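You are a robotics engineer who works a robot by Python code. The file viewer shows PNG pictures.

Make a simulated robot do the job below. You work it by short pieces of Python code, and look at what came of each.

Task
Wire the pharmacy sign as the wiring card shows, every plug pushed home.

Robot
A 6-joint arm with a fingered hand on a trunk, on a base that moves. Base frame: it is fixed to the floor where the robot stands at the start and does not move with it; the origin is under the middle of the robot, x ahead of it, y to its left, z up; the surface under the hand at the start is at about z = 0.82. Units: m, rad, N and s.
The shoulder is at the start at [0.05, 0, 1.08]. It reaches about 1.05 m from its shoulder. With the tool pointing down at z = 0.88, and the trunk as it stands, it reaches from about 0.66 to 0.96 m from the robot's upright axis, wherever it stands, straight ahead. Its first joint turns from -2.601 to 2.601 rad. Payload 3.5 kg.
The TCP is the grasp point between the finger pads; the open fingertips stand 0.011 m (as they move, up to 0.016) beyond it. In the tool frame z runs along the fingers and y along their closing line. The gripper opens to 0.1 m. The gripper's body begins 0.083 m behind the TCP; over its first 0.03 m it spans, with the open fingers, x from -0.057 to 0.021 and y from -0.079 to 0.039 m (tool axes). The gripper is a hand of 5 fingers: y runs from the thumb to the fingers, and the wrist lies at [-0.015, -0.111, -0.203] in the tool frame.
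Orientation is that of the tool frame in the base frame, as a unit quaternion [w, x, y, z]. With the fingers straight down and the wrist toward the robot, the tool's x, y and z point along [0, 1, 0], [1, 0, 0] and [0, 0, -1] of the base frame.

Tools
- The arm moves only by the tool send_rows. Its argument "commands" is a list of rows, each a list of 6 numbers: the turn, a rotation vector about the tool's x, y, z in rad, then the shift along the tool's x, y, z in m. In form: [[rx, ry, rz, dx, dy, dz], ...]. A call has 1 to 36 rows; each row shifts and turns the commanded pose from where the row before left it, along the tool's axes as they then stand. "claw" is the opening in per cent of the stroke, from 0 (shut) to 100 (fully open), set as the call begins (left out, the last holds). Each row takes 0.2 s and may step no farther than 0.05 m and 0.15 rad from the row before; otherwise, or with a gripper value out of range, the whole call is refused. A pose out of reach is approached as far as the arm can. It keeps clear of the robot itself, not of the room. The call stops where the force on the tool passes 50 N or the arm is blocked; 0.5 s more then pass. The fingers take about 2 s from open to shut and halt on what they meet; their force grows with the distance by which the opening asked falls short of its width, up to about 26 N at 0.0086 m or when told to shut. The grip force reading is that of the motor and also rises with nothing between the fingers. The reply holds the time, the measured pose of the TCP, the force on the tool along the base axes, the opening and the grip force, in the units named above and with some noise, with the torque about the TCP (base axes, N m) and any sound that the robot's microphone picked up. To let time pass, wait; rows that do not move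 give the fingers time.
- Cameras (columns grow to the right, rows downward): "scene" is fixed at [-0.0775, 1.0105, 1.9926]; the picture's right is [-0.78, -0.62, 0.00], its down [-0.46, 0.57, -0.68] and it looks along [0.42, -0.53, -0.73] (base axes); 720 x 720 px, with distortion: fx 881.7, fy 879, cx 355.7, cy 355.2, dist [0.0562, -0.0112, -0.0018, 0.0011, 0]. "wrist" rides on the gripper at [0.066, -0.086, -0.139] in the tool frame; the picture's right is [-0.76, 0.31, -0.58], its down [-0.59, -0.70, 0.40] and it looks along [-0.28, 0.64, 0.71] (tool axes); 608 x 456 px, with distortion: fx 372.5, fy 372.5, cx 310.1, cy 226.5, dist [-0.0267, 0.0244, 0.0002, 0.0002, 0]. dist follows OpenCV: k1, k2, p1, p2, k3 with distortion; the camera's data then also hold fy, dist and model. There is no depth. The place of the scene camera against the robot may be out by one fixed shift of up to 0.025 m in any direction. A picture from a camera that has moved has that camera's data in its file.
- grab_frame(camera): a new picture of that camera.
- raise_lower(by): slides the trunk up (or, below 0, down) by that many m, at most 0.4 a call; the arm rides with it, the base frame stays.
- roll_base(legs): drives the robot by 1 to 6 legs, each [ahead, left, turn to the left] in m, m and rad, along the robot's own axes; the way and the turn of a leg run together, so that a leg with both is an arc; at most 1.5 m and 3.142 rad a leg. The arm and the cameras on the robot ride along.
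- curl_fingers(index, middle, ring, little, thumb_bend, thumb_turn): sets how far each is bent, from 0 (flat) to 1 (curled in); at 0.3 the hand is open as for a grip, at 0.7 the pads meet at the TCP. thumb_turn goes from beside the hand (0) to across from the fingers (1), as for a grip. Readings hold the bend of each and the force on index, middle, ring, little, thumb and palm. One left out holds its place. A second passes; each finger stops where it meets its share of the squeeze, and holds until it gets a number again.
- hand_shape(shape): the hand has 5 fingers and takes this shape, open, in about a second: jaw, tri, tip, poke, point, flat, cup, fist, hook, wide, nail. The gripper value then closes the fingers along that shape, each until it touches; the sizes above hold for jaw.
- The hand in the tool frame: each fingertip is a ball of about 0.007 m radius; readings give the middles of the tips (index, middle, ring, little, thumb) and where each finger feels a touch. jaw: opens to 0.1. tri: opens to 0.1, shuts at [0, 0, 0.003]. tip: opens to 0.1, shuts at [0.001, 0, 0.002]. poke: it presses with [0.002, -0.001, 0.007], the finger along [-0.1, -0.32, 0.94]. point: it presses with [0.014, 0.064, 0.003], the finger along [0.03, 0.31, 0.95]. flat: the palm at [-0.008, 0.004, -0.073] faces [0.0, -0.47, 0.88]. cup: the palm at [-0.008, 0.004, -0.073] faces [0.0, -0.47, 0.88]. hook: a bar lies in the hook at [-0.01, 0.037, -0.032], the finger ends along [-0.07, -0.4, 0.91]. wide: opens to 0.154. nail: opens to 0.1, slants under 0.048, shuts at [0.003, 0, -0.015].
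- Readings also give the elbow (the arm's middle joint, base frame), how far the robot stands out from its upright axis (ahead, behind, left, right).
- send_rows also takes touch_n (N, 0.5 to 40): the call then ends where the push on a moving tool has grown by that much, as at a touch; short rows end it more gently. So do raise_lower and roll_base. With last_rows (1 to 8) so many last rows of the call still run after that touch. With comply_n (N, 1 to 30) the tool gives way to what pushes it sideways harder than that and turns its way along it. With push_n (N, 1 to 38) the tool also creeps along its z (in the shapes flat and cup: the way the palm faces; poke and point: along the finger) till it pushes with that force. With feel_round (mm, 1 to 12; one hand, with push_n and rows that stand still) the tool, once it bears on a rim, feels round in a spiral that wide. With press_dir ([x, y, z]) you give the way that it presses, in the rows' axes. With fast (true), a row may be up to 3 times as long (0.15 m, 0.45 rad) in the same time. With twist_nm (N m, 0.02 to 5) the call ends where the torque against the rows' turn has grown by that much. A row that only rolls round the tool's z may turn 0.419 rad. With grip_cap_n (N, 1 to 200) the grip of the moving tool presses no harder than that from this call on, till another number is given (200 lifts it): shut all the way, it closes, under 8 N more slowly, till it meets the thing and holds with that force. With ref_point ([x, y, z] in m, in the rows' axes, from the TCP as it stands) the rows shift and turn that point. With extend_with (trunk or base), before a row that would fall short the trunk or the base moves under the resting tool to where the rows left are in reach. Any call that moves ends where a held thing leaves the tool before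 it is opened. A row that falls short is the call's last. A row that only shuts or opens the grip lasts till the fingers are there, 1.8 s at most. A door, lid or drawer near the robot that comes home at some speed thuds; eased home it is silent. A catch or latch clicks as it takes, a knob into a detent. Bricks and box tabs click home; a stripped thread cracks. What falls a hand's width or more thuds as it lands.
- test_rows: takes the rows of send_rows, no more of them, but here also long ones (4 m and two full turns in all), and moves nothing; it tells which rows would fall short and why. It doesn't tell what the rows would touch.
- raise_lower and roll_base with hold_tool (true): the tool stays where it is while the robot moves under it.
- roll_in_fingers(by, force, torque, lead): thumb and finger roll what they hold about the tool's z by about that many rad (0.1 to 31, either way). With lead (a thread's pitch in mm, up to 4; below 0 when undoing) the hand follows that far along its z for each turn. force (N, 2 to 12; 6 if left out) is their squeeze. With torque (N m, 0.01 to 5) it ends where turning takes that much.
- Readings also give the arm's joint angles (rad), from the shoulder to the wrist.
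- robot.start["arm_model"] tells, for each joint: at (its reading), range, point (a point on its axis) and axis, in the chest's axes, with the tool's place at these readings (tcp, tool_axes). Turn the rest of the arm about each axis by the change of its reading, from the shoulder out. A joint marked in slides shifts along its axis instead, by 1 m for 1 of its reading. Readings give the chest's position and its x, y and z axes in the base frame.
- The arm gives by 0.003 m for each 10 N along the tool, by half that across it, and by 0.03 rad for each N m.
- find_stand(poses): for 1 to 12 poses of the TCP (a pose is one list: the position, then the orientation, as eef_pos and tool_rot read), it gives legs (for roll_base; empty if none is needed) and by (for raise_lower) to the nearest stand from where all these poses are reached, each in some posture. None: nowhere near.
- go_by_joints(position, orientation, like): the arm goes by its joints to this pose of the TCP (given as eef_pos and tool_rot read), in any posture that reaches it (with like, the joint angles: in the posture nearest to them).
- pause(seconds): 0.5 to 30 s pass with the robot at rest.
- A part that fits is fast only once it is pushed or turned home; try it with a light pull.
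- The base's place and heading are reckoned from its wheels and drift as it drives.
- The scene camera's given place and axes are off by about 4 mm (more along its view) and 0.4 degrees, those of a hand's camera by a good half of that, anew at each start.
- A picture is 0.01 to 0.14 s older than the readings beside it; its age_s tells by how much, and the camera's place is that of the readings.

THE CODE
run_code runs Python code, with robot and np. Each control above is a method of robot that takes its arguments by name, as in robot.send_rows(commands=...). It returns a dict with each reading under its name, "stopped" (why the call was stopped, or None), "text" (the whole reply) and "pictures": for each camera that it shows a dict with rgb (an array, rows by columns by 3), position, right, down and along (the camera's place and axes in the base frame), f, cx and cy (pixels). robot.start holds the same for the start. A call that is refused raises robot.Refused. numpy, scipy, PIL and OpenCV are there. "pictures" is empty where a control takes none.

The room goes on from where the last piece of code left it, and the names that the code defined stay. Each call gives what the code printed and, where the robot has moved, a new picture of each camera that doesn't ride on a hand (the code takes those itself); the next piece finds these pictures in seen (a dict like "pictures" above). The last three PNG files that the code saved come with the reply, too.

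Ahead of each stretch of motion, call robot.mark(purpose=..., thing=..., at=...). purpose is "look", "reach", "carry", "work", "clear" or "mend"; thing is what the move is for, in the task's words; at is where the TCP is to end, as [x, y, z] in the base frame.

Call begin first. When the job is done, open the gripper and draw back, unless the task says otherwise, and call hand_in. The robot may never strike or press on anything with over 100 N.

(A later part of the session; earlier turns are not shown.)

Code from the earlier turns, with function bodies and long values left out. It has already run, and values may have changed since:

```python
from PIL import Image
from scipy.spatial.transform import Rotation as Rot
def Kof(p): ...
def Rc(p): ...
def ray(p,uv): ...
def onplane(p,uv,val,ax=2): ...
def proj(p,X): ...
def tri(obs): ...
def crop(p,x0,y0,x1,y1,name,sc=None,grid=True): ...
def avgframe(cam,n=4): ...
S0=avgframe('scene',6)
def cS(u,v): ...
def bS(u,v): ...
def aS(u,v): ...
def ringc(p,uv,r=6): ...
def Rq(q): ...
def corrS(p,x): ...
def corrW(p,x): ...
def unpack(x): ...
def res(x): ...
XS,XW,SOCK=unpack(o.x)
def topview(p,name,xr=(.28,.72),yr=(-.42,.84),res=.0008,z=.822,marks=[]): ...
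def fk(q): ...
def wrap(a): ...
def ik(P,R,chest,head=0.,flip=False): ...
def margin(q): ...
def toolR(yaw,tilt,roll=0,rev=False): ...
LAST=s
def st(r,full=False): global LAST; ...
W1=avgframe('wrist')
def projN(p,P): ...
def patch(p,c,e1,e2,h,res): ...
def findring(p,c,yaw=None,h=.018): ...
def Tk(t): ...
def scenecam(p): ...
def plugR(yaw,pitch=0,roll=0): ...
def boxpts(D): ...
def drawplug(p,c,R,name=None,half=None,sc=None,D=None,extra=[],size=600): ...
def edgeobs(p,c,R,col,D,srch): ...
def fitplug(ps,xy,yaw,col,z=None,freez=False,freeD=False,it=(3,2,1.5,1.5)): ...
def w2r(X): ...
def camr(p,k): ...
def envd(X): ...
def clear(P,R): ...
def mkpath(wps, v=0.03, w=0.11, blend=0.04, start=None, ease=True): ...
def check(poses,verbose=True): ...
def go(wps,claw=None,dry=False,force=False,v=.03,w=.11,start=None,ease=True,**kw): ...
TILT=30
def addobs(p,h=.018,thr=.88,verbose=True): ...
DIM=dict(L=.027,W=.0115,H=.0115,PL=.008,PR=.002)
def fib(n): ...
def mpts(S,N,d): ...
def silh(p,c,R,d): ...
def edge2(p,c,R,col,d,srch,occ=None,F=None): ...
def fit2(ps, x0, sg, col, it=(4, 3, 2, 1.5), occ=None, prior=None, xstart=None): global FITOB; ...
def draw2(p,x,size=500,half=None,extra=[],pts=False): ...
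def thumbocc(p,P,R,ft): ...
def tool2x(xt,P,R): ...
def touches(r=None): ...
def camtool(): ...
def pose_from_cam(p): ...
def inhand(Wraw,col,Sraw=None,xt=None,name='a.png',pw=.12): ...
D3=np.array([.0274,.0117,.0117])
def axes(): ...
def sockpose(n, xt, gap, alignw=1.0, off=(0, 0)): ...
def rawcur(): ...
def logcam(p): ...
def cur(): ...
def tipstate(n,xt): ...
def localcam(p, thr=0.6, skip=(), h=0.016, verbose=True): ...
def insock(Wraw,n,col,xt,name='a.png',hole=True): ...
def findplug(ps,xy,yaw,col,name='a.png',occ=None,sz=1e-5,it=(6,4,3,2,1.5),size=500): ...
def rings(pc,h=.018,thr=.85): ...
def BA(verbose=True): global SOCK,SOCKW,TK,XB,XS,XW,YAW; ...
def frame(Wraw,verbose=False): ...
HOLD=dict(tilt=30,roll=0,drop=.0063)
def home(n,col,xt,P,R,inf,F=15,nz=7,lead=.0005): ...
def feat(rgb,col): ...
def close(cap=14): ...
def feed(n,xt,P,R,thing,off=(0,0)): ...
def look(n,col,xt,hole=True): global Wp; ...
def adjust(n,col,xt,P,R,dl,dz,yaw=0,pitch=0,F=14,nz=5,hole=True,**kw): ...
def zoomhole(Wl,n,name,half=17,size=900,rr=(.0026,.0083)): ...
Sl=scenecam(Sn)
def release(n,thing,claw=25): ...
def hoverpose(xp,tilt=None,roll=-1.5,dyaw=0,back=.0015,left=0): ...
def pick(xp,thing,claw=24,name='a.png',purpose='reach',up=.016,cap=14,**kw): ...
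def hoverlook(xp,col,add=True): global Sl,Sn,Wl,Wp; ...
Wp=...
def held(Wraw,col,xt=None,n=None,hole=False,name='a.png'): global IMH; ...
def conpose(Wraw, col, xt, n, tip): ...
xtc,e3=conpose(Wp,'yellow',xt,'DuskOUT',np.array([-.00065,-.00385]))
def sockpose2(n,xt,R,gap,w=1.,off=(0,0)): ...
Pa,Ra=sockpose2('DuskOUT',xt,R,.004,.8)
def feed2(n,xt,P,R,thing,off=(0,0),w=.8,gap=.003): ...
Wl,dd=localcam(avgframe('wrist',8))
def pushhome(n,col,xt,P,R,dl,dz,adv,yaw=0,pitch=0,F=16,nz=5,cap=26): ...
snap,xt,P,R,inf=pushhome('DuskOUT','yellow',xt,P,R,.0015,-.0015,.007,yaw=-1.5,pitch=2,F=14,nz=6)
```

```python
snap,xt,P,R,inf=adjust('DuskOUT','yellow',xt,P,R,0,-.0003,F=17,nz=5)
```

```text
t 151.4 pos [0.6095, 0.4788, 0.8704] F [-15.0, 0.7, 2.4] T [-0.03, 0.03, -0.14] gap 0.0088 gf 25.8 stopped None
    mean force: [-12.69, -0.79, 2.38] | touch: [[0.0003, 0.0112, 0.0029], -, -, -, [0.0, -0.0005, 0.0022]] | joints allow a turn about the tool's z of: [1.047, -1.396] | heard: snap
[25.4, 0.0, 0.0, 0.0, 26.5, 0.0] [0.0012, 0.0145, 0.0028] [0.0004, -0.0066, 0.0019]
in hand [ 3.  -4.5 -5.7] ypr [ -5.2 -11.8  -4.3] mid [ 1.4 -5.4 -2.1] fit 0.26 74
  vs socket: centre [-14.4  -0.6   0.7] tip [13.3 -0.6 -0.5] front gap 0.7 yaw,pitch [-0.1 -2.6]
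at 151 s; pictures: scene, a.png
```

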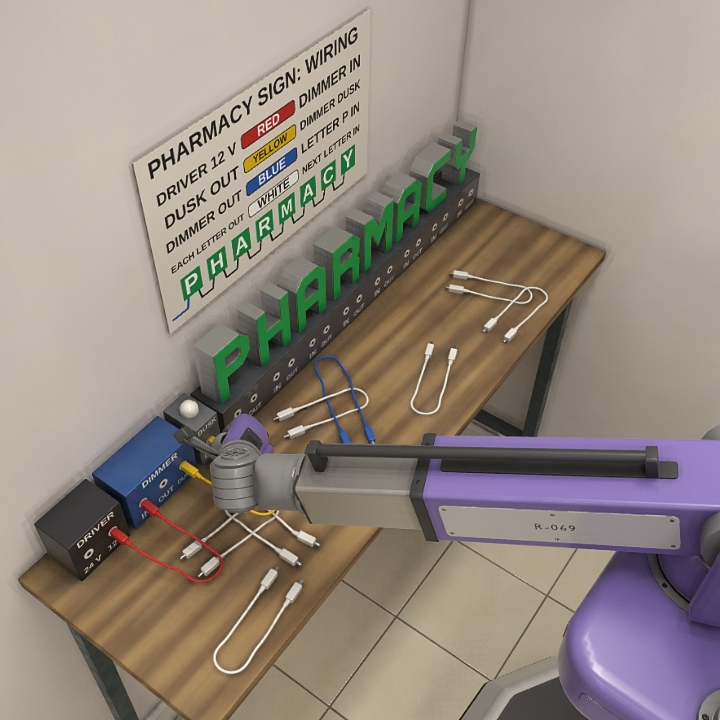

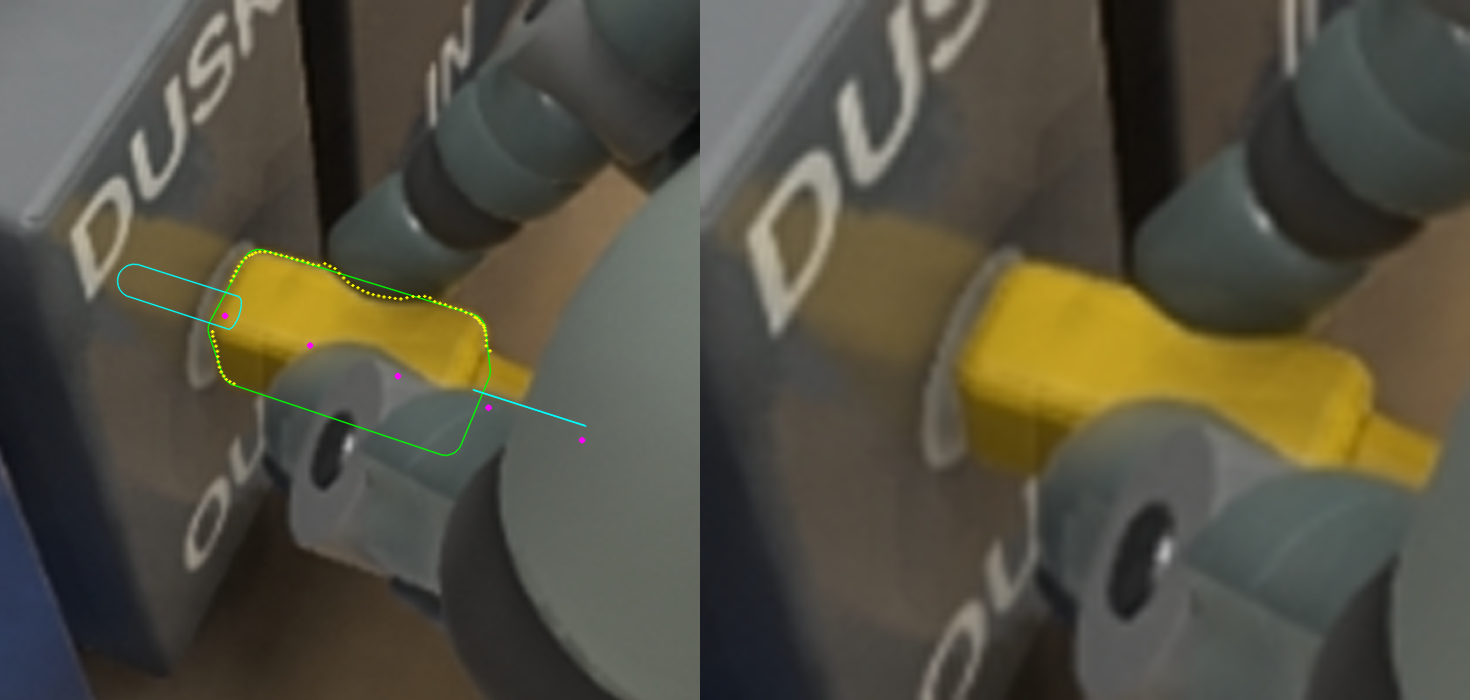

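```python
DIM['PL']=.010;DIM['PR']=.0026
Sc=scenecam(S0);W1c=camr(W1,1)
xb=findplug([Sc,W1c],(.454,.288),150,'blue')
Pt,Rg,Ph=hoverpose(xb)
wpsf=lambda P,R:[(P+[-.02,0,.04],R,.02),([.575,.42,.93],toolR(45,30)),([.545,.33,.92],toolR(100,30)),(Ph+[.005,0,.012],Rg),(Ph,Rg,.012)]
if go(wpsf(*cur()),dry=True):
    P,R=release('DuskOUT','yellow plug in DUSK OUT')
    robot.mark(purpose='reach',thing='blue cable plug',at=Pt.tolist())
    go(wpsf(P,R),claw=24,w=.125)
    xb=hoverlook(xb,'blue');topview(Sl,'b.png',yr=(.15,.82),res=.0005);
```

```text
plug [0.4565 0.2867 0.8258] yaw 145.4 0.34 89
rows 28 margin 0.10 at 11 [-0.06  1.39  0.    0.02 -0.   -0.58  0.77] clear 0.039 (part 7 at 27) jump 0.29
t 152.7 pos [0.6089, 0.4793, 0.8695] F [-0.3, 0.3, 0.3] T [0.01, -0.02, 0.0] gap 0.0262 gf 0.1 stopped None
    mean force: [-0.87, 0.22, 0.89] | joints allow a turn about the tool's z of: [1.047, -1.396]
[-0.0006, 0.0222, 0.0044] [-0.0002, -0.021, 0.0029] [0.1, 0.0, 0.0, 0.0, 0.0, 0.1]
rows 26 margin 0.09 at 10 [-0.08  1.38  0.    0.02 -0.07 -0.58  0.86] clear 0.038 (part 5 at 0) jump 0.34
t 157.9 pos [0.4907, 0.2695, 0.8769] F [0.6, -0.4, 1.1] T [0.02, 0.01, 0.03] gap 0.0234 gf 0.0 stopped None
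    out of reach, approached as far as the arm can: row 24 (row 24: the arm would meet the robot's body; short by 0.012 m and 0.07 rad) | joints allow a turn about the tool's z of: [2.793, 0.0]
  err [ 8.8785  4.3564 14.3726] [-0.09 -0.25 -5.2 ]
plug [0.4536 0.2866 0.8258] yaw 145.5 0.4 107
at 158 s; pictures: scene, c.png, a.png, b.png
```

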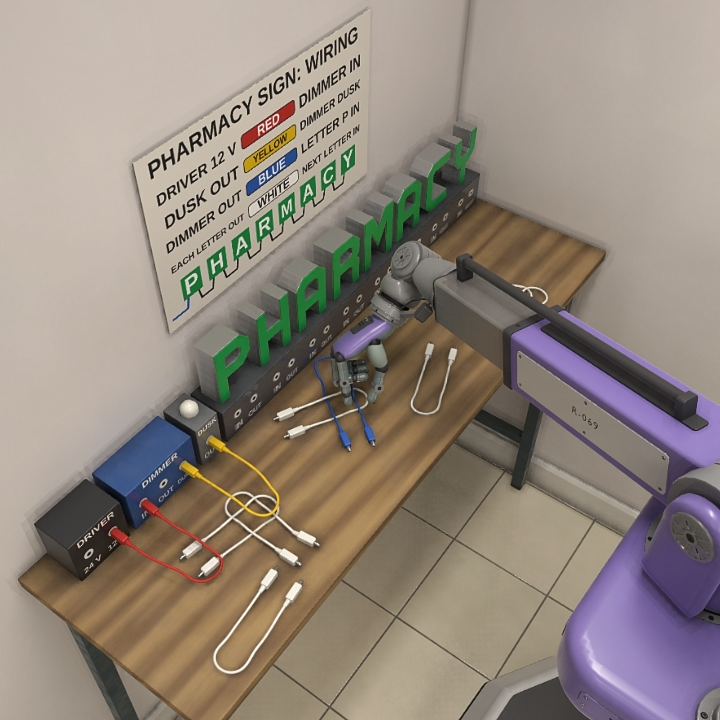

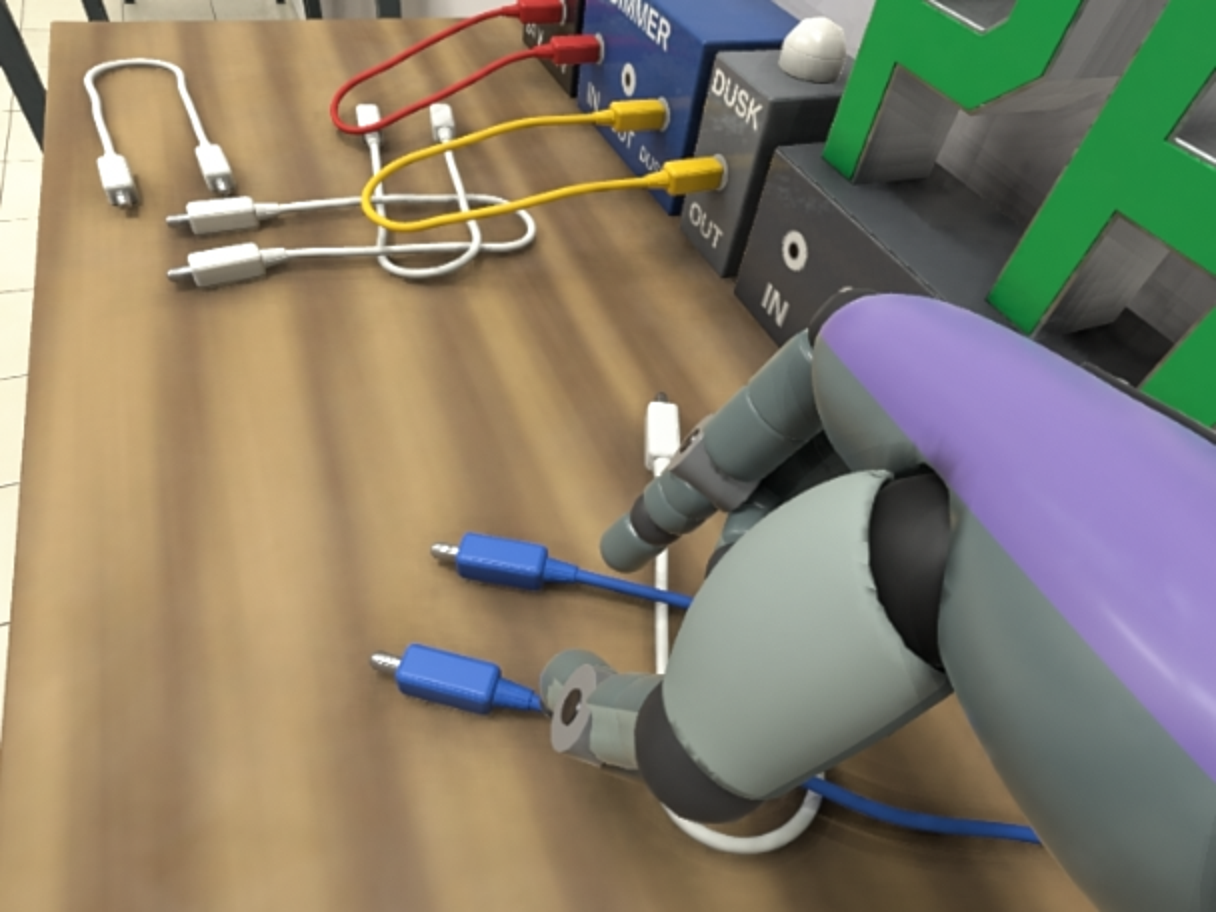

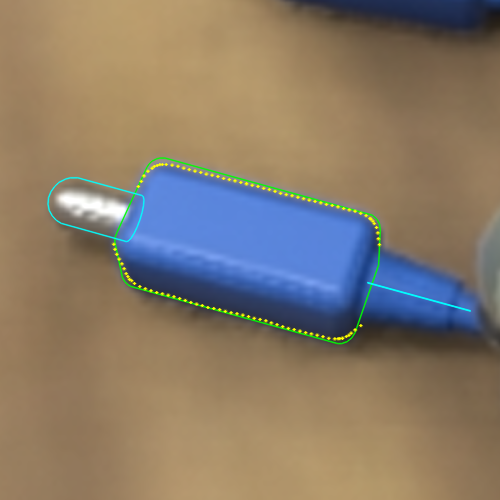

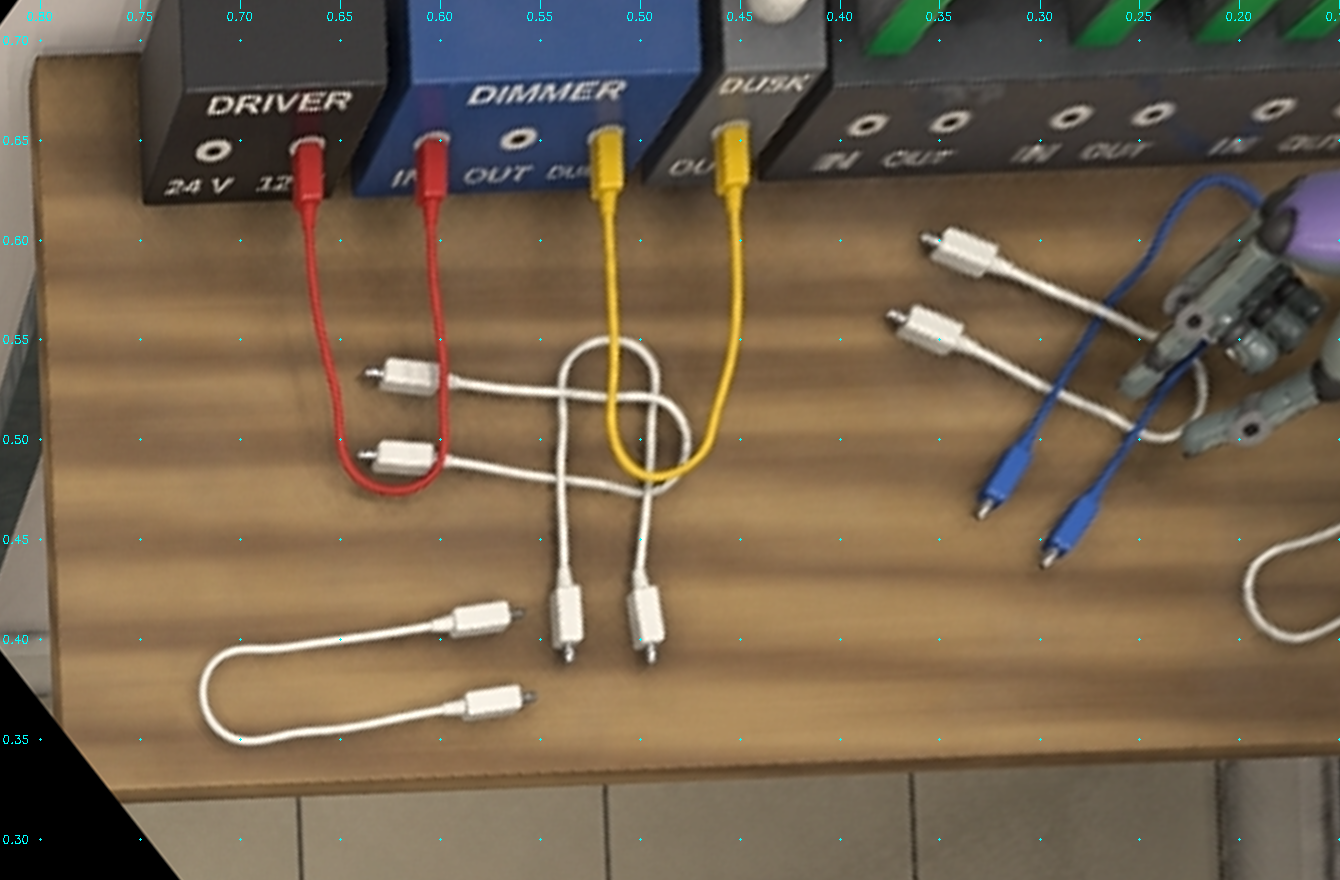

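```python
def trows(wps,start=None,show=True):
    P,R=start or cur();rows=[]
    for w in wps:
        rows.append([*Rot.from_matrix(R.T@w[1]).as_rotvec(),*(R.T@(np.array(w[0])-P))]);P,R=np.array(w[0]),w[1]
    r=robot.test_rows(commands=rows)
    if show:print(r['text'])
    return r
for dy in(0,-5,-9):
    Pt,Rg,Ph=hoverpose(xb,dyaw=dy);print(dy);r=trows([(Pt+[0,0,.016],Rg),(Pt-[0,0,.006],Rg),(Pt+[.01,0,.05],Rg)])
print(r.keys())
```

```text
0
would fall short: row 1, 2, 3 (row 1: the arm would meet the robot's body; short by 0.046 m and 0.087 rad; no clear posture reaches the last pose from here; it does with the base -0.071 m ahead and -0.071 to the left; it does with the tool turned by [0.035, -0.244, -0.105] rad about the base axes; with extend_with the robot looks for a place from which the rows are in reach)
fingertips at the last pose, as now bent (base frame): [[0.478, 0.304, 0.88], [0.481, 0.263, 0.906], [0.492, 0.249, 0.906], [0.503, 0.243, 0.908], [0.456, 0.271, 0.88]]
-5
every row is in reach
fingertips at the last pose, as now bent (base frame): [[0.479, 0.303, 0.88], [0.479, 0.262, 0.906], [0.489, 0.247, 0.906], [0.499, 0.24, 0.908], [0.454, 0.272, 0.88]]
-9
every row is in reach
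fingertips at the last pose, as now bent (base frame): [[0.48, 0.302, 0.88], [0.477, 0.261, 0.906], [0.486, 0.245, 0.906], [0.495, 0.238, 0.908], [0.453, 0.273, 0.88]]
dict_keys(['stopped', 'text', 'every row is in reach', 'fingertips at the last pose, as now bent (base frame)', 'pictures'])
at 158 s; pictures: scene
```

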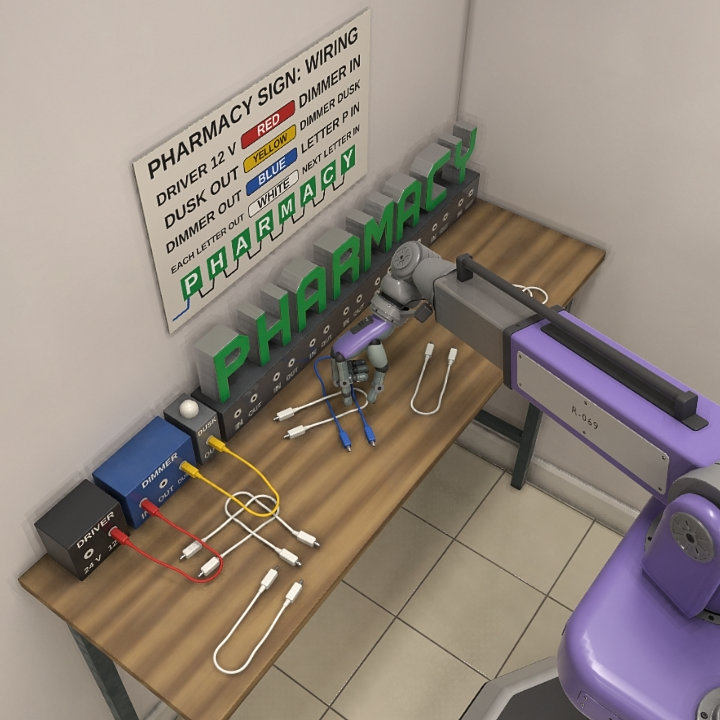

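```python
def feat(rgb,col):
    f=rgb.astype('f4');r,g,b=f[...,0],f[...,1],f[...,2]
    if col=='white':return np.clip(np.minimum(b-.5*r,(b-70)*.9),-20,62)*2
    if col=='yellow':return np.clip(np.log((g+10)/(b+10)),.3,1.15)*65+np.clip(g-b,20,100)*.8
    if col=='blue':return np.clip(np.log((b+10)/(r+10)),-.6,.7)*55+np.clip(b-r,-60,65)*.45
    return np.clip(r-1.35*g,-30,70)*1.5
def go(wps,claw=None,dry=False,force=False,v=.03,w=.11,start=None,ease=True,**kw):
    start=start or cur();rows,poses=mkpath(wps,v,w,start=start,ease=ease);ok=check(poses)
    k=int(np.ceil(len(poses)/30));t=trows(poses[k-1::k]+[poses[-1]],start,False)
    if 'every row is in reach' not in t['text']:print('TEST(step %d):'%k,t['text'].split('\n')[0]);ok=False
    if dry:return ok
    if not(ok or force):raise Exception('path check failed')
    n=int(np.ceil(len(rows)/36))
    for part in np.array_split(rows,n):
        a=dict(commands=part.tolist(),**kw)
        if claw is not None:a['claw']=claw
        r=st(robot.send_rows(**a))
        if r['stopped']:break
    P,R=cur();print('  err',(P-poses[-1][0])*1000,np.degrees(Rot.from_matrix(R@poses[-1][1].T).as_rotvec()).round(2));return r
def st(r,full=False):
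    global LAST;LAST=r
    if full: print(r['text']);return r
    print('t',r.get('clock'),'pos',r['eef_pos'],'F',r['ft_force'],'gap',r['finger_gap'],'gf',r['grasp_force'],'STOP '+str(r['stopped'])[:62] if r['stopped'] else '')
    known=('clock','eef_pos','tool_rot','ft_force','torque','finger_gap','grasp_force','shape','bend','finger forces','fingertips','joint angles','elbow','trunk travel','robot x','stands out','chest ','joints allow','stopped in','touch')
    ex=[l for l in r['text'].split('\n') if l.strip() and not l.startswith(known)]
    if ex:print('   ',' | '.join(ex))
    return r
x,e,n=fit2([Wl],xb,[.01,.01,1e-5,.3,1e-4,1e-4,.003,.003,1e-6],'blue');print(x,e)
xb=findplug([Wl],xb[:2],145,'blue',None)
Pt,Rg,_=hoverpose(xb,dyaw=-7)
up=[(Pt+[.004,0,.03],Rg,.012),([.485,.275,.90],toolR(122,30),.02),([.555,.26,.98],toolR(90,30),.025),([.585,.26,1.09],toolR(55,30),.025),([.585,.27,1.23],toolR(15,30),.025)]
if go(up,dry=True,start=(Pt,Rg)) or True:
    ok=pick(xb,'blue cable plug',dyaw=-7,cap=22)
```

```text
[ 0.4535  0.2865  0.8258  2.5533 -0.     -0.      0.0272  0.0116  0.0117] 0.12
plug [0.4535 0.2865 0.8258] yaw 146.3 0.15 108
rows 25 margin 0.18 at 17 [ 0.16  1.73  0.    0.04  0.07 -0.93  0.67] clear 0.012 (part 7 at 0) jump 0.18
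TEST(step 1): would fall short: row 2 (row 2: the arm would meet the robot's body; short by 0.007 m and 0.0 rad; another posture of the arm reaches the last pose; with extend_with the robot looks for a place from which the rows are in reach)
rows 17 margin 0.43 at 0 [ 0.36  1.33  0.    0.15  0.8  -1.58 -1.16] clear 0.003 (part 7 at 16) jump 0.01
t 161.8 pos [0.4586, 0.2857, 0.8341] F [-0.3, -0.1, 0.5] gap 0.0235 gf 0.1 STOP stopped in row 17: the force on the tool changed by as much as
  err [0.345  0.1849 6.4164] [0.31 0.04 0.22]
[0.0, 0.1, 0.0, 0.1, 0.0, 0.1] TCP z 0.8336
t 164.1 pos [0.4579, 0.2864, 0.8321] F [-0.2, 1.0, 2.2] gap 0.008 gf 22.1 
[21.5, 0.1, 0.0, 0.0, 22.2, 0.0] [0.0009, 0.0116, 0.0029] [0.0007, -0.0088, 0.0017]
at 164 s; pictures: scene, a.png
```

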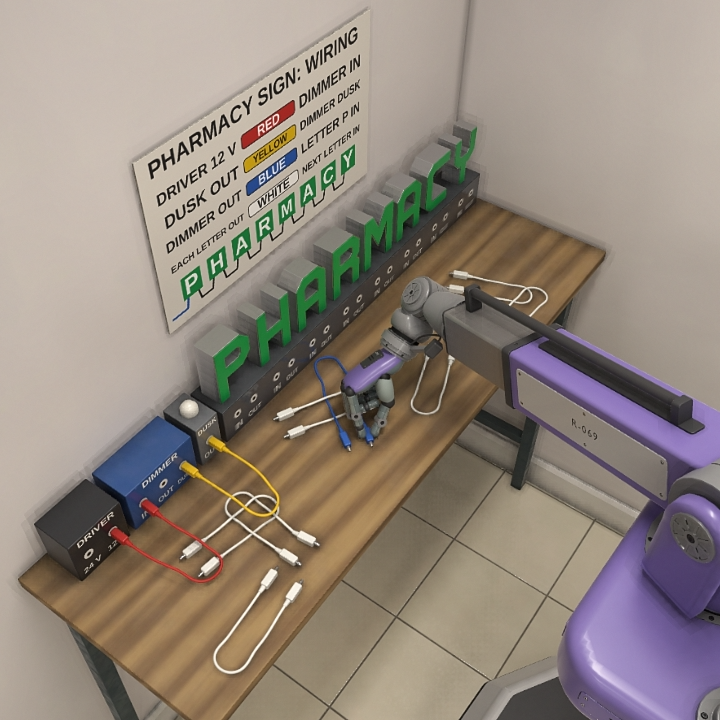

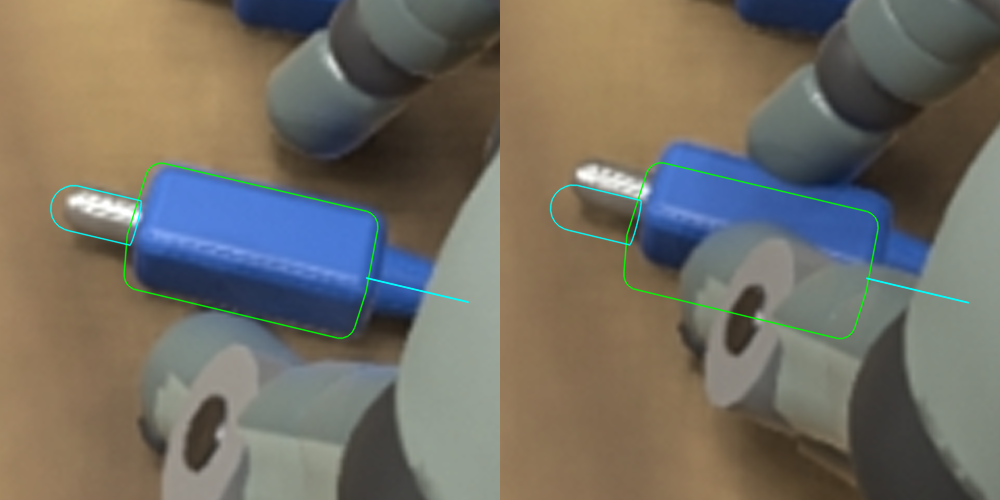

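```python
P,R=cur();robot.mark(purpose='carry',thing='blue plug to DIMMER OUT',at=(SOCK['DimOUT']-[.016,0,-.005]).tolist())
up=[(P+[.004,0,.025],toolR(135,30),.012),([.485,.275,.90],toolR(120,30),.02),([.555,.26,.98],toolR(90,30),.025),([.585,.26,1.09],toolR(55,30),.025),([.585,.28,1.23],toolR(15,30),.025)]
go(up);print(LAST['finger forces'],LAST['fingertips'][0],LAST['fingertips'][4])
Wp=avgframe('wrist',1);Sn=avgframe('scene',1);Image.fromarray(Wp['rgb']).resize((1216,912),Image.BICUBIC).save('c.png');crop(Sn,220,260,460,500,'b.png',5)
```

```text
rows 24 margin 0.18 at 16 [ 0.16  1.73  0.    0.04  0.07 -0.93  0.67] clear 0.011 (part 7 at 0) jump 0.19
t 169.5 pos [0.5871, 0.2839, 1.2289] F [0.6, 0.3, 0.0] gap 0.0077 gf 21.9 
  err [ 2.298   3.1296 -2.8841] [-0.17  0.08 -0.66]
[21.0, 0.0, 0.1, 0.1, 21.0, 0.0] [0.0009, 0.0116, 0.0029] [0.0003, -0.0091, 0.0019]
at 170 s; pictures: scene, c.png, b.png
```

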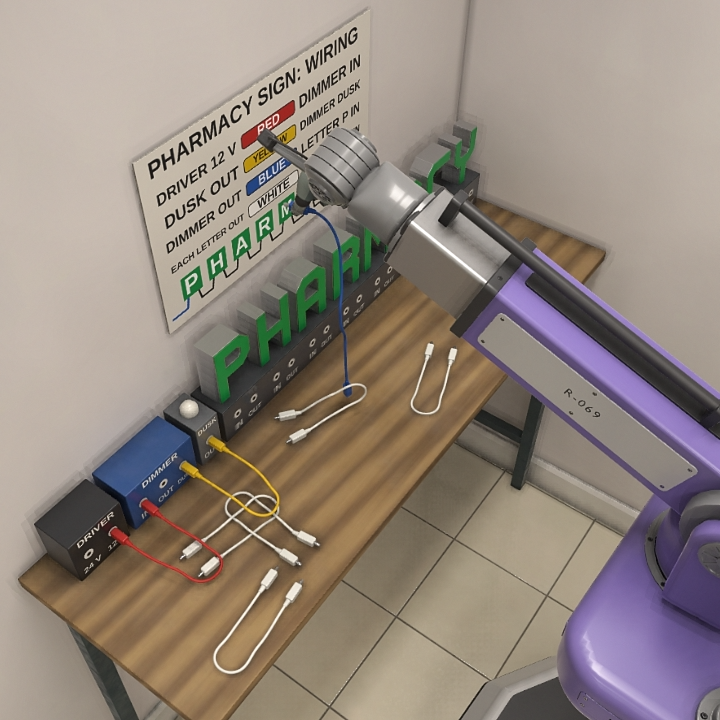

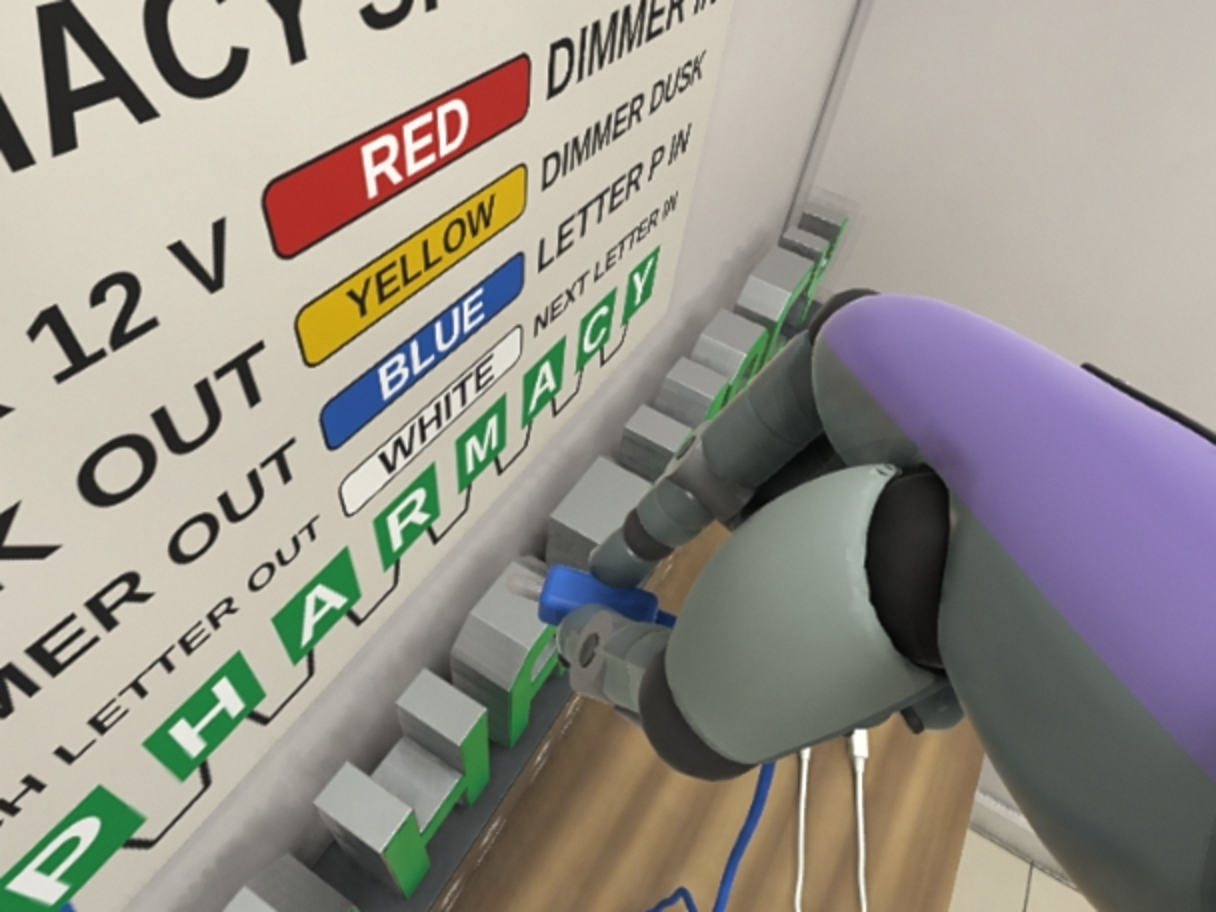

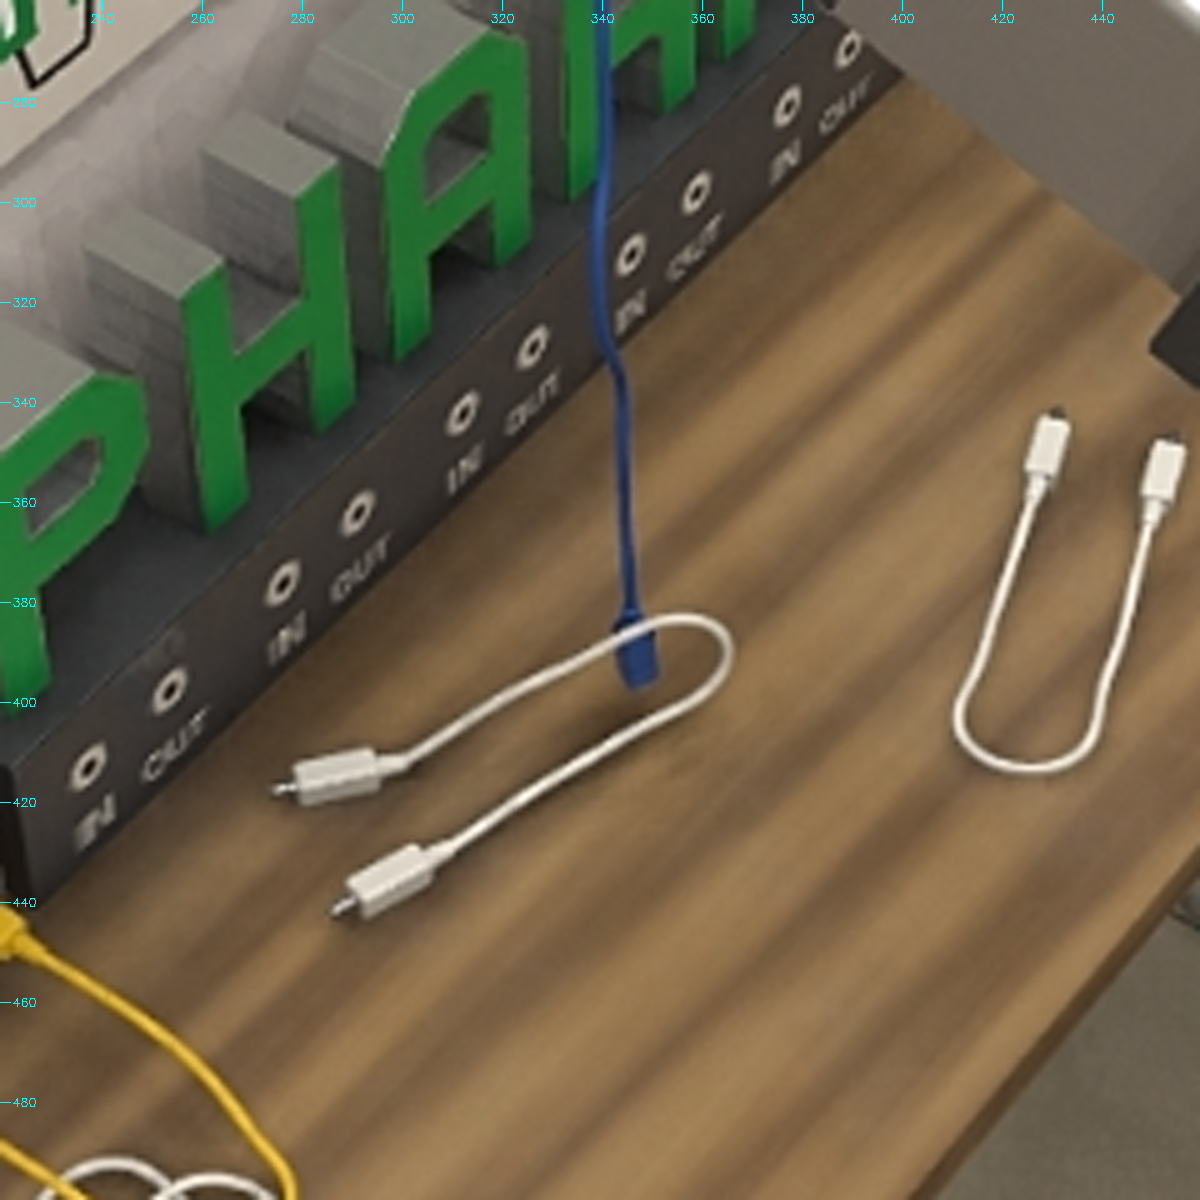

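```python
Sl=scenecam(Sn);Wl=corrW(Wp,XW)
for z in(.84,.86,.88,.9,.92):X=onplane(Sl,(347,390),z);print(z,X,projN(Wl,X))
for uv in[(341,325),(340,300),(344,350)]:
  for z in np.arange(.92,1.15,.03):X=onplane(Sl,uv,z);print(uv,X,projN(Wl,X))
Sn2=avgframe('scene',1);crop(Sn2,300,350,400,450,'b.png',10)
```

```text
0.84 [0.5358 0.2445 0.84  ] [320.1349 448.2824]
0.86 [0.5251 0.2578 0.86  ] [324.3594 461.141 ]
0.88 [0.5144 0.271  0.88  ] [329.0988 475.5846]
0.9 [0.5037 0.2843 0.9   ] [334.4557 491.9396]
0.92 [0.493  0.2976 0.92  ] [340.5641 510.6363]
(341, 325) [0.5908 0.1916 0.92  ] [314.031  367.8494]
(341, 325) [0.5719 0.2145 0.95  ] [320.9389 384.709 ]
(341, 325) [0.553  0.2375 0.98  ] [329.3442 405.2209]
(341, 325) [0.5342 0.2604 1.01  ] [339.7947 430.7318]
(341, 325) [0.5153 0.2833 1.04  ] [353.1522 463.3765]
(341, 325) [0.4965 0.3062 1.07  ] [370.8774 506.8261]
(341, 325) [0.4776 0.3292 1.1   ] [395.7668 568.2832]
(341, 325) [0.4588 0.3521 1.13  ] [434.5124 665.6124]
(340, 300) [0.6303 0.1454 0.92  ] [307.2899 322.6115]
(340, 300) [0.6104 0.1696 0.95  ] [313.2357 335.3727]
(340, 300) [0.5904 0.1939 0.98  ] [320.3923 350.7264]
(340, 300) [0.5704 0.2181 1.01  ] [329.1701 369.5512]
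(340, 300) [0.5504 0.2424 1.04  ] [340.1893 393.1768]
(340, 300) [0.5304 0.2666 1.07  ] [354.4369 423.7283]
(340, 300) [0.5105 0.2908 1.1   ] [373.603  464.8716]
(340, 300) [0.4905 0.3151 1.13  ] [400.9334 523.7562]
(344, 350) [0.5507 0.2334 0.92  ] [324.3032 417.7733]
(344, 350) [0.533  0.2551 0.95  ] [332.5618 439.7416]
(344, 350) [0.5152 0.2768 0.98  ] [342.7434 466.8602]
(344, 350) [0.4975 0.2986 1.01  ] [355.6317 501.2833]
(344, 350) [0.4798 0.3203 1.04  ] [372.5534 546.7368]
(344, 350) [0.4621 0.3421 1.07  ] [396.0662 610.6287]
(344, 350) [0.4444 0.3638 1.1   ] [432.3358 711.4955]
(344, 350) [0.4267 0.3855 1.13  ] [503.1938 916.7365]
at 172 s; pictures: b.png
```

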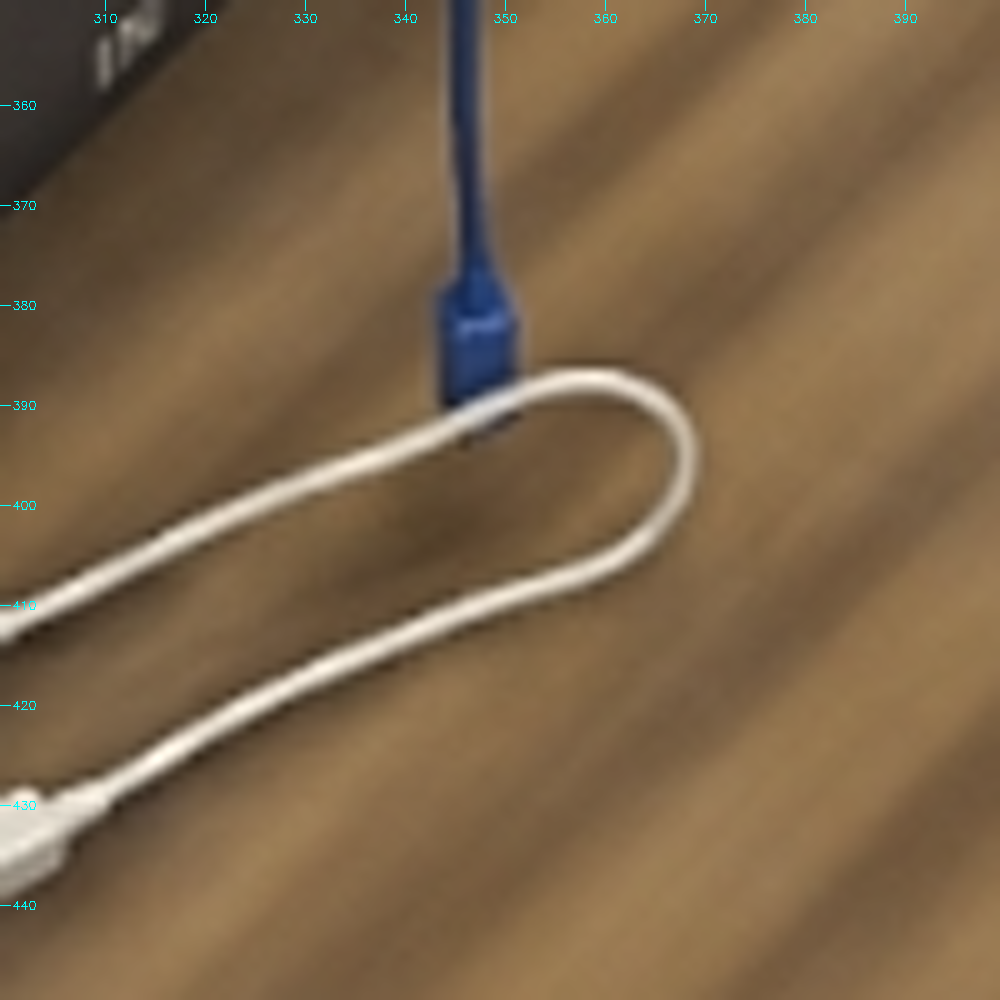

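```python
HOLD.update(yaw=np.radians(-1.5),sy=.04,drop=.0055)
XT0=(toolR(0,30).T@np.array([.0025,-.002,-.0055]),toolR(0,TILT).T)
Pp,Rp=sockpose('DimOUT',XT0,.016,0)
wps=[([.59,.29,1.29],toolR(8,30),.025),([.555,.395,1.27],toolR(0,30),.025),([.55,.405,1.19],toolR(0,30),.016),([.545,.48,1.06],toolR(2,30),.025),(Pp+[-.025,-.005,.045],Rp,.025),(Pp,Rp,.012)]
go(wps,grip_cap_n=20);print(LAST['finger forces'],LAST['fingertips'][0],LAST['fingertips'][4])
Wp=avgframe('wrist');Sn=avgframe('scene',2);Sl=scenecam(Sn);addobs(Wp,verbose=False);xt,P,R,inf=held(Wp,'blue',XT0,'DimOUT',False,'b.png')
Image.fromarray(Wp['rgb']).resize((1216,912),Image.BICUBIC).save('c.png')
```

```text
rows 32 margin 0.32 at 8 [-0.34  1.98  0.    0.12 -0.78 -1.68  1.87] clear 0.047 (part 7 at 31) jump 0.06
t 178.6 pos [0.5818, 0.5774, 0.8696] F [0.3, -0.2, -0.3] gap 0.0055 gf 20.4 
  err [ 0.1158 -0.7609 -1.039 ] [-0.08  0.2   0.16]
[19.1, 0.0, 0.1, 0.0, 19.0, 0.0] [0.0003, 0.0127, 0.0023] [0.001, -0.0078, 0.0025]
in hand [ 3.4 -2.1 -5.7] ypr [-4.2 -6.2 -3. ] mid [ 2.8 -2.9 -2.4] fit 0.17 73
  vs socket: centre [-39.   -0.9  -1.1] tip [-15.5  -2.6  -3.7] front gap 25.4 yaw,pitch [-4.1 -6.4]
at 179 s; pictures: scene, b.png, c.png
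```

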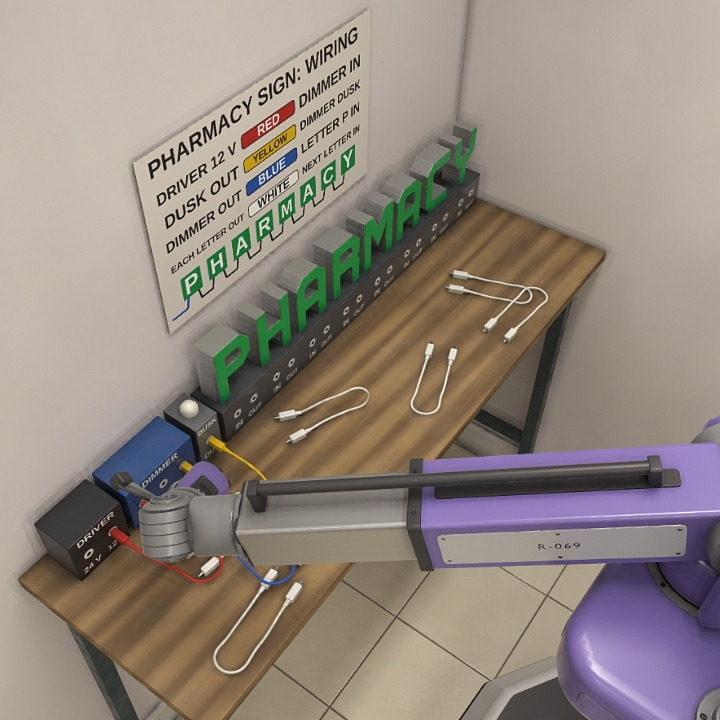

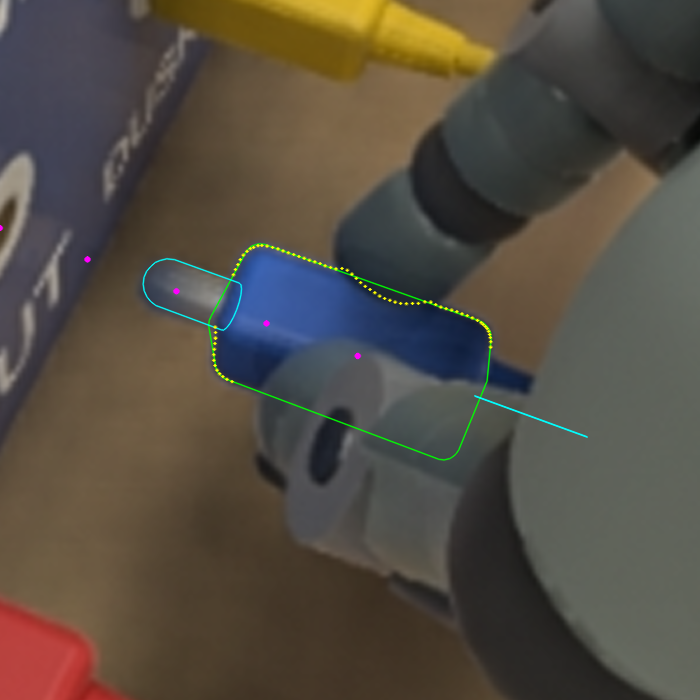

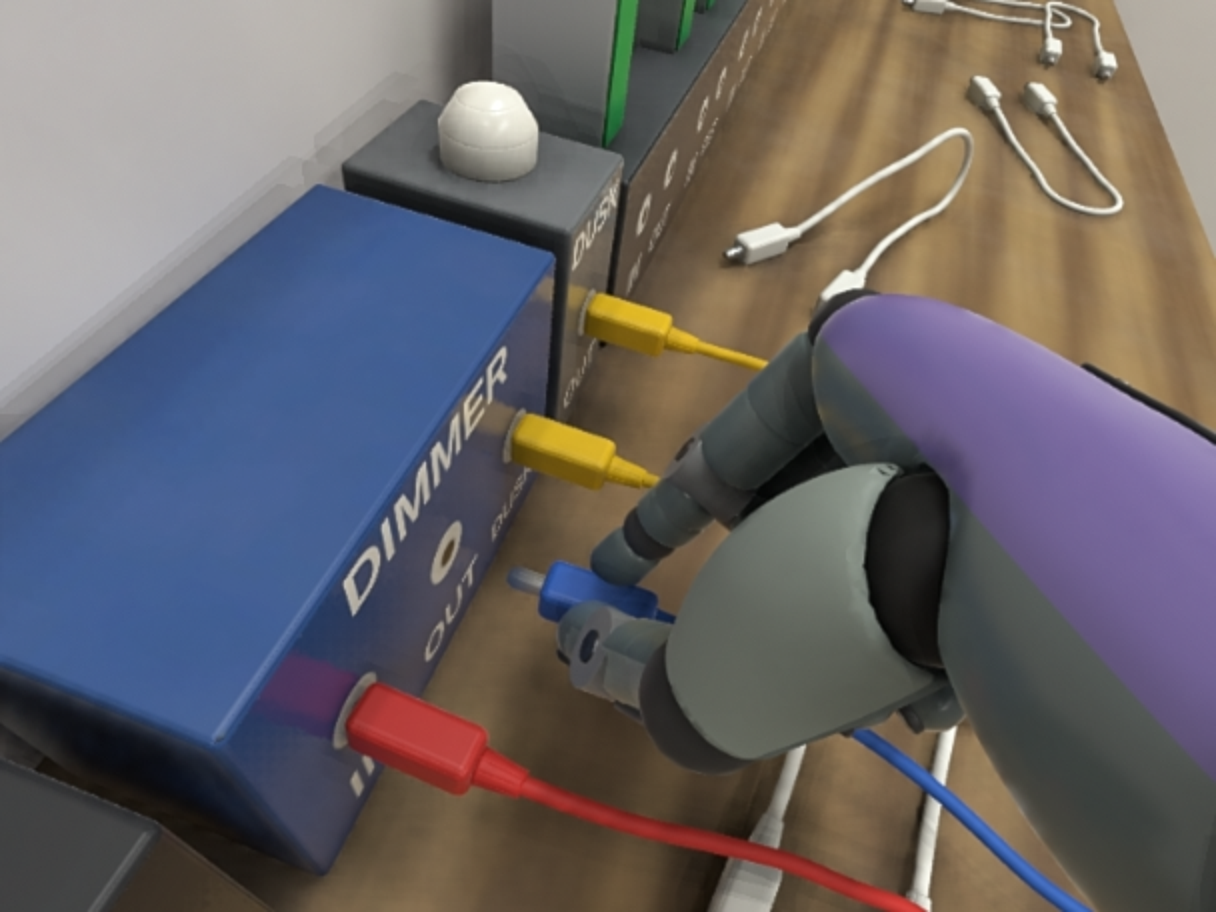

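```python
HOLD.update(sy=.015)
xt,P,R,inf=held(Wp,'blue',xt,'DimOUT',False,None)
feed2('DimOUT',xt,P,R,'blue plug into DIMMER OUT',gap=.005)
xt,P,R,inf=look('DimOUT','blue',xt,False)
Wl,dd=localcam(avgframe('wrist',6));zoomhole(Wl,'DimOUT','b.png',size=500,rr=(.0035,.0083))
```

```text
in hand [ 3.3 -2.1 -5.8] ypr [-2.5 -3.6 -4.7] mid [ 2.8 -2.9 -2.4] fit 0.19 73
  vs socket: centre [-39.1  -1.   -1.1] tip [-15.4  -2.   -2.7] front gap 25.4 yaw,pitch [-2.4 -3.8]
rows 10 margin 0.51 at 3 [-0.58  1.33  0.    0.18 -0.86 -1.33  2.49] clear 0.034 (part 8 at 9) jump 0.02
t 180.9 pos [0.6005, 0.5775, 0.8712] F [-0.8, -1.1, 1.2] gap 0.0056 gf 20.3 STOP stopped in row 9: the force on the tool changed by as much as 
  err [-5.2983  0.6421 -0.021 ] [-0.09 -0.09 -0.3 ]
[19.8, 0.0, 0.0, 0.0, 18.7, 0.0] [0.0003, 0.0127, 0.0023] [-0.0001, -0.0082, 0.0031]
in hand [ 3.3 -2.1 -5.6] ypr [-1.8 -1.6  0.3] mid [ 1.5 -3.3 -2.4] fit 0.31 76
  vs socket: centre [-21.1   0.1   0.5] tip [2.6 0.1 1. ] front gap 7.4 yaw,pitch [-0.1  1.3]
rings ['DimOUT', 'Pin', 'Pout', 'Hin', 'Hout'] d [ 0.3817 -0.7673  0.5817 -0.4339 -0.2581 -0.1304] res 0.6
at 181 s; pictures: scene, a.png, b.png
```

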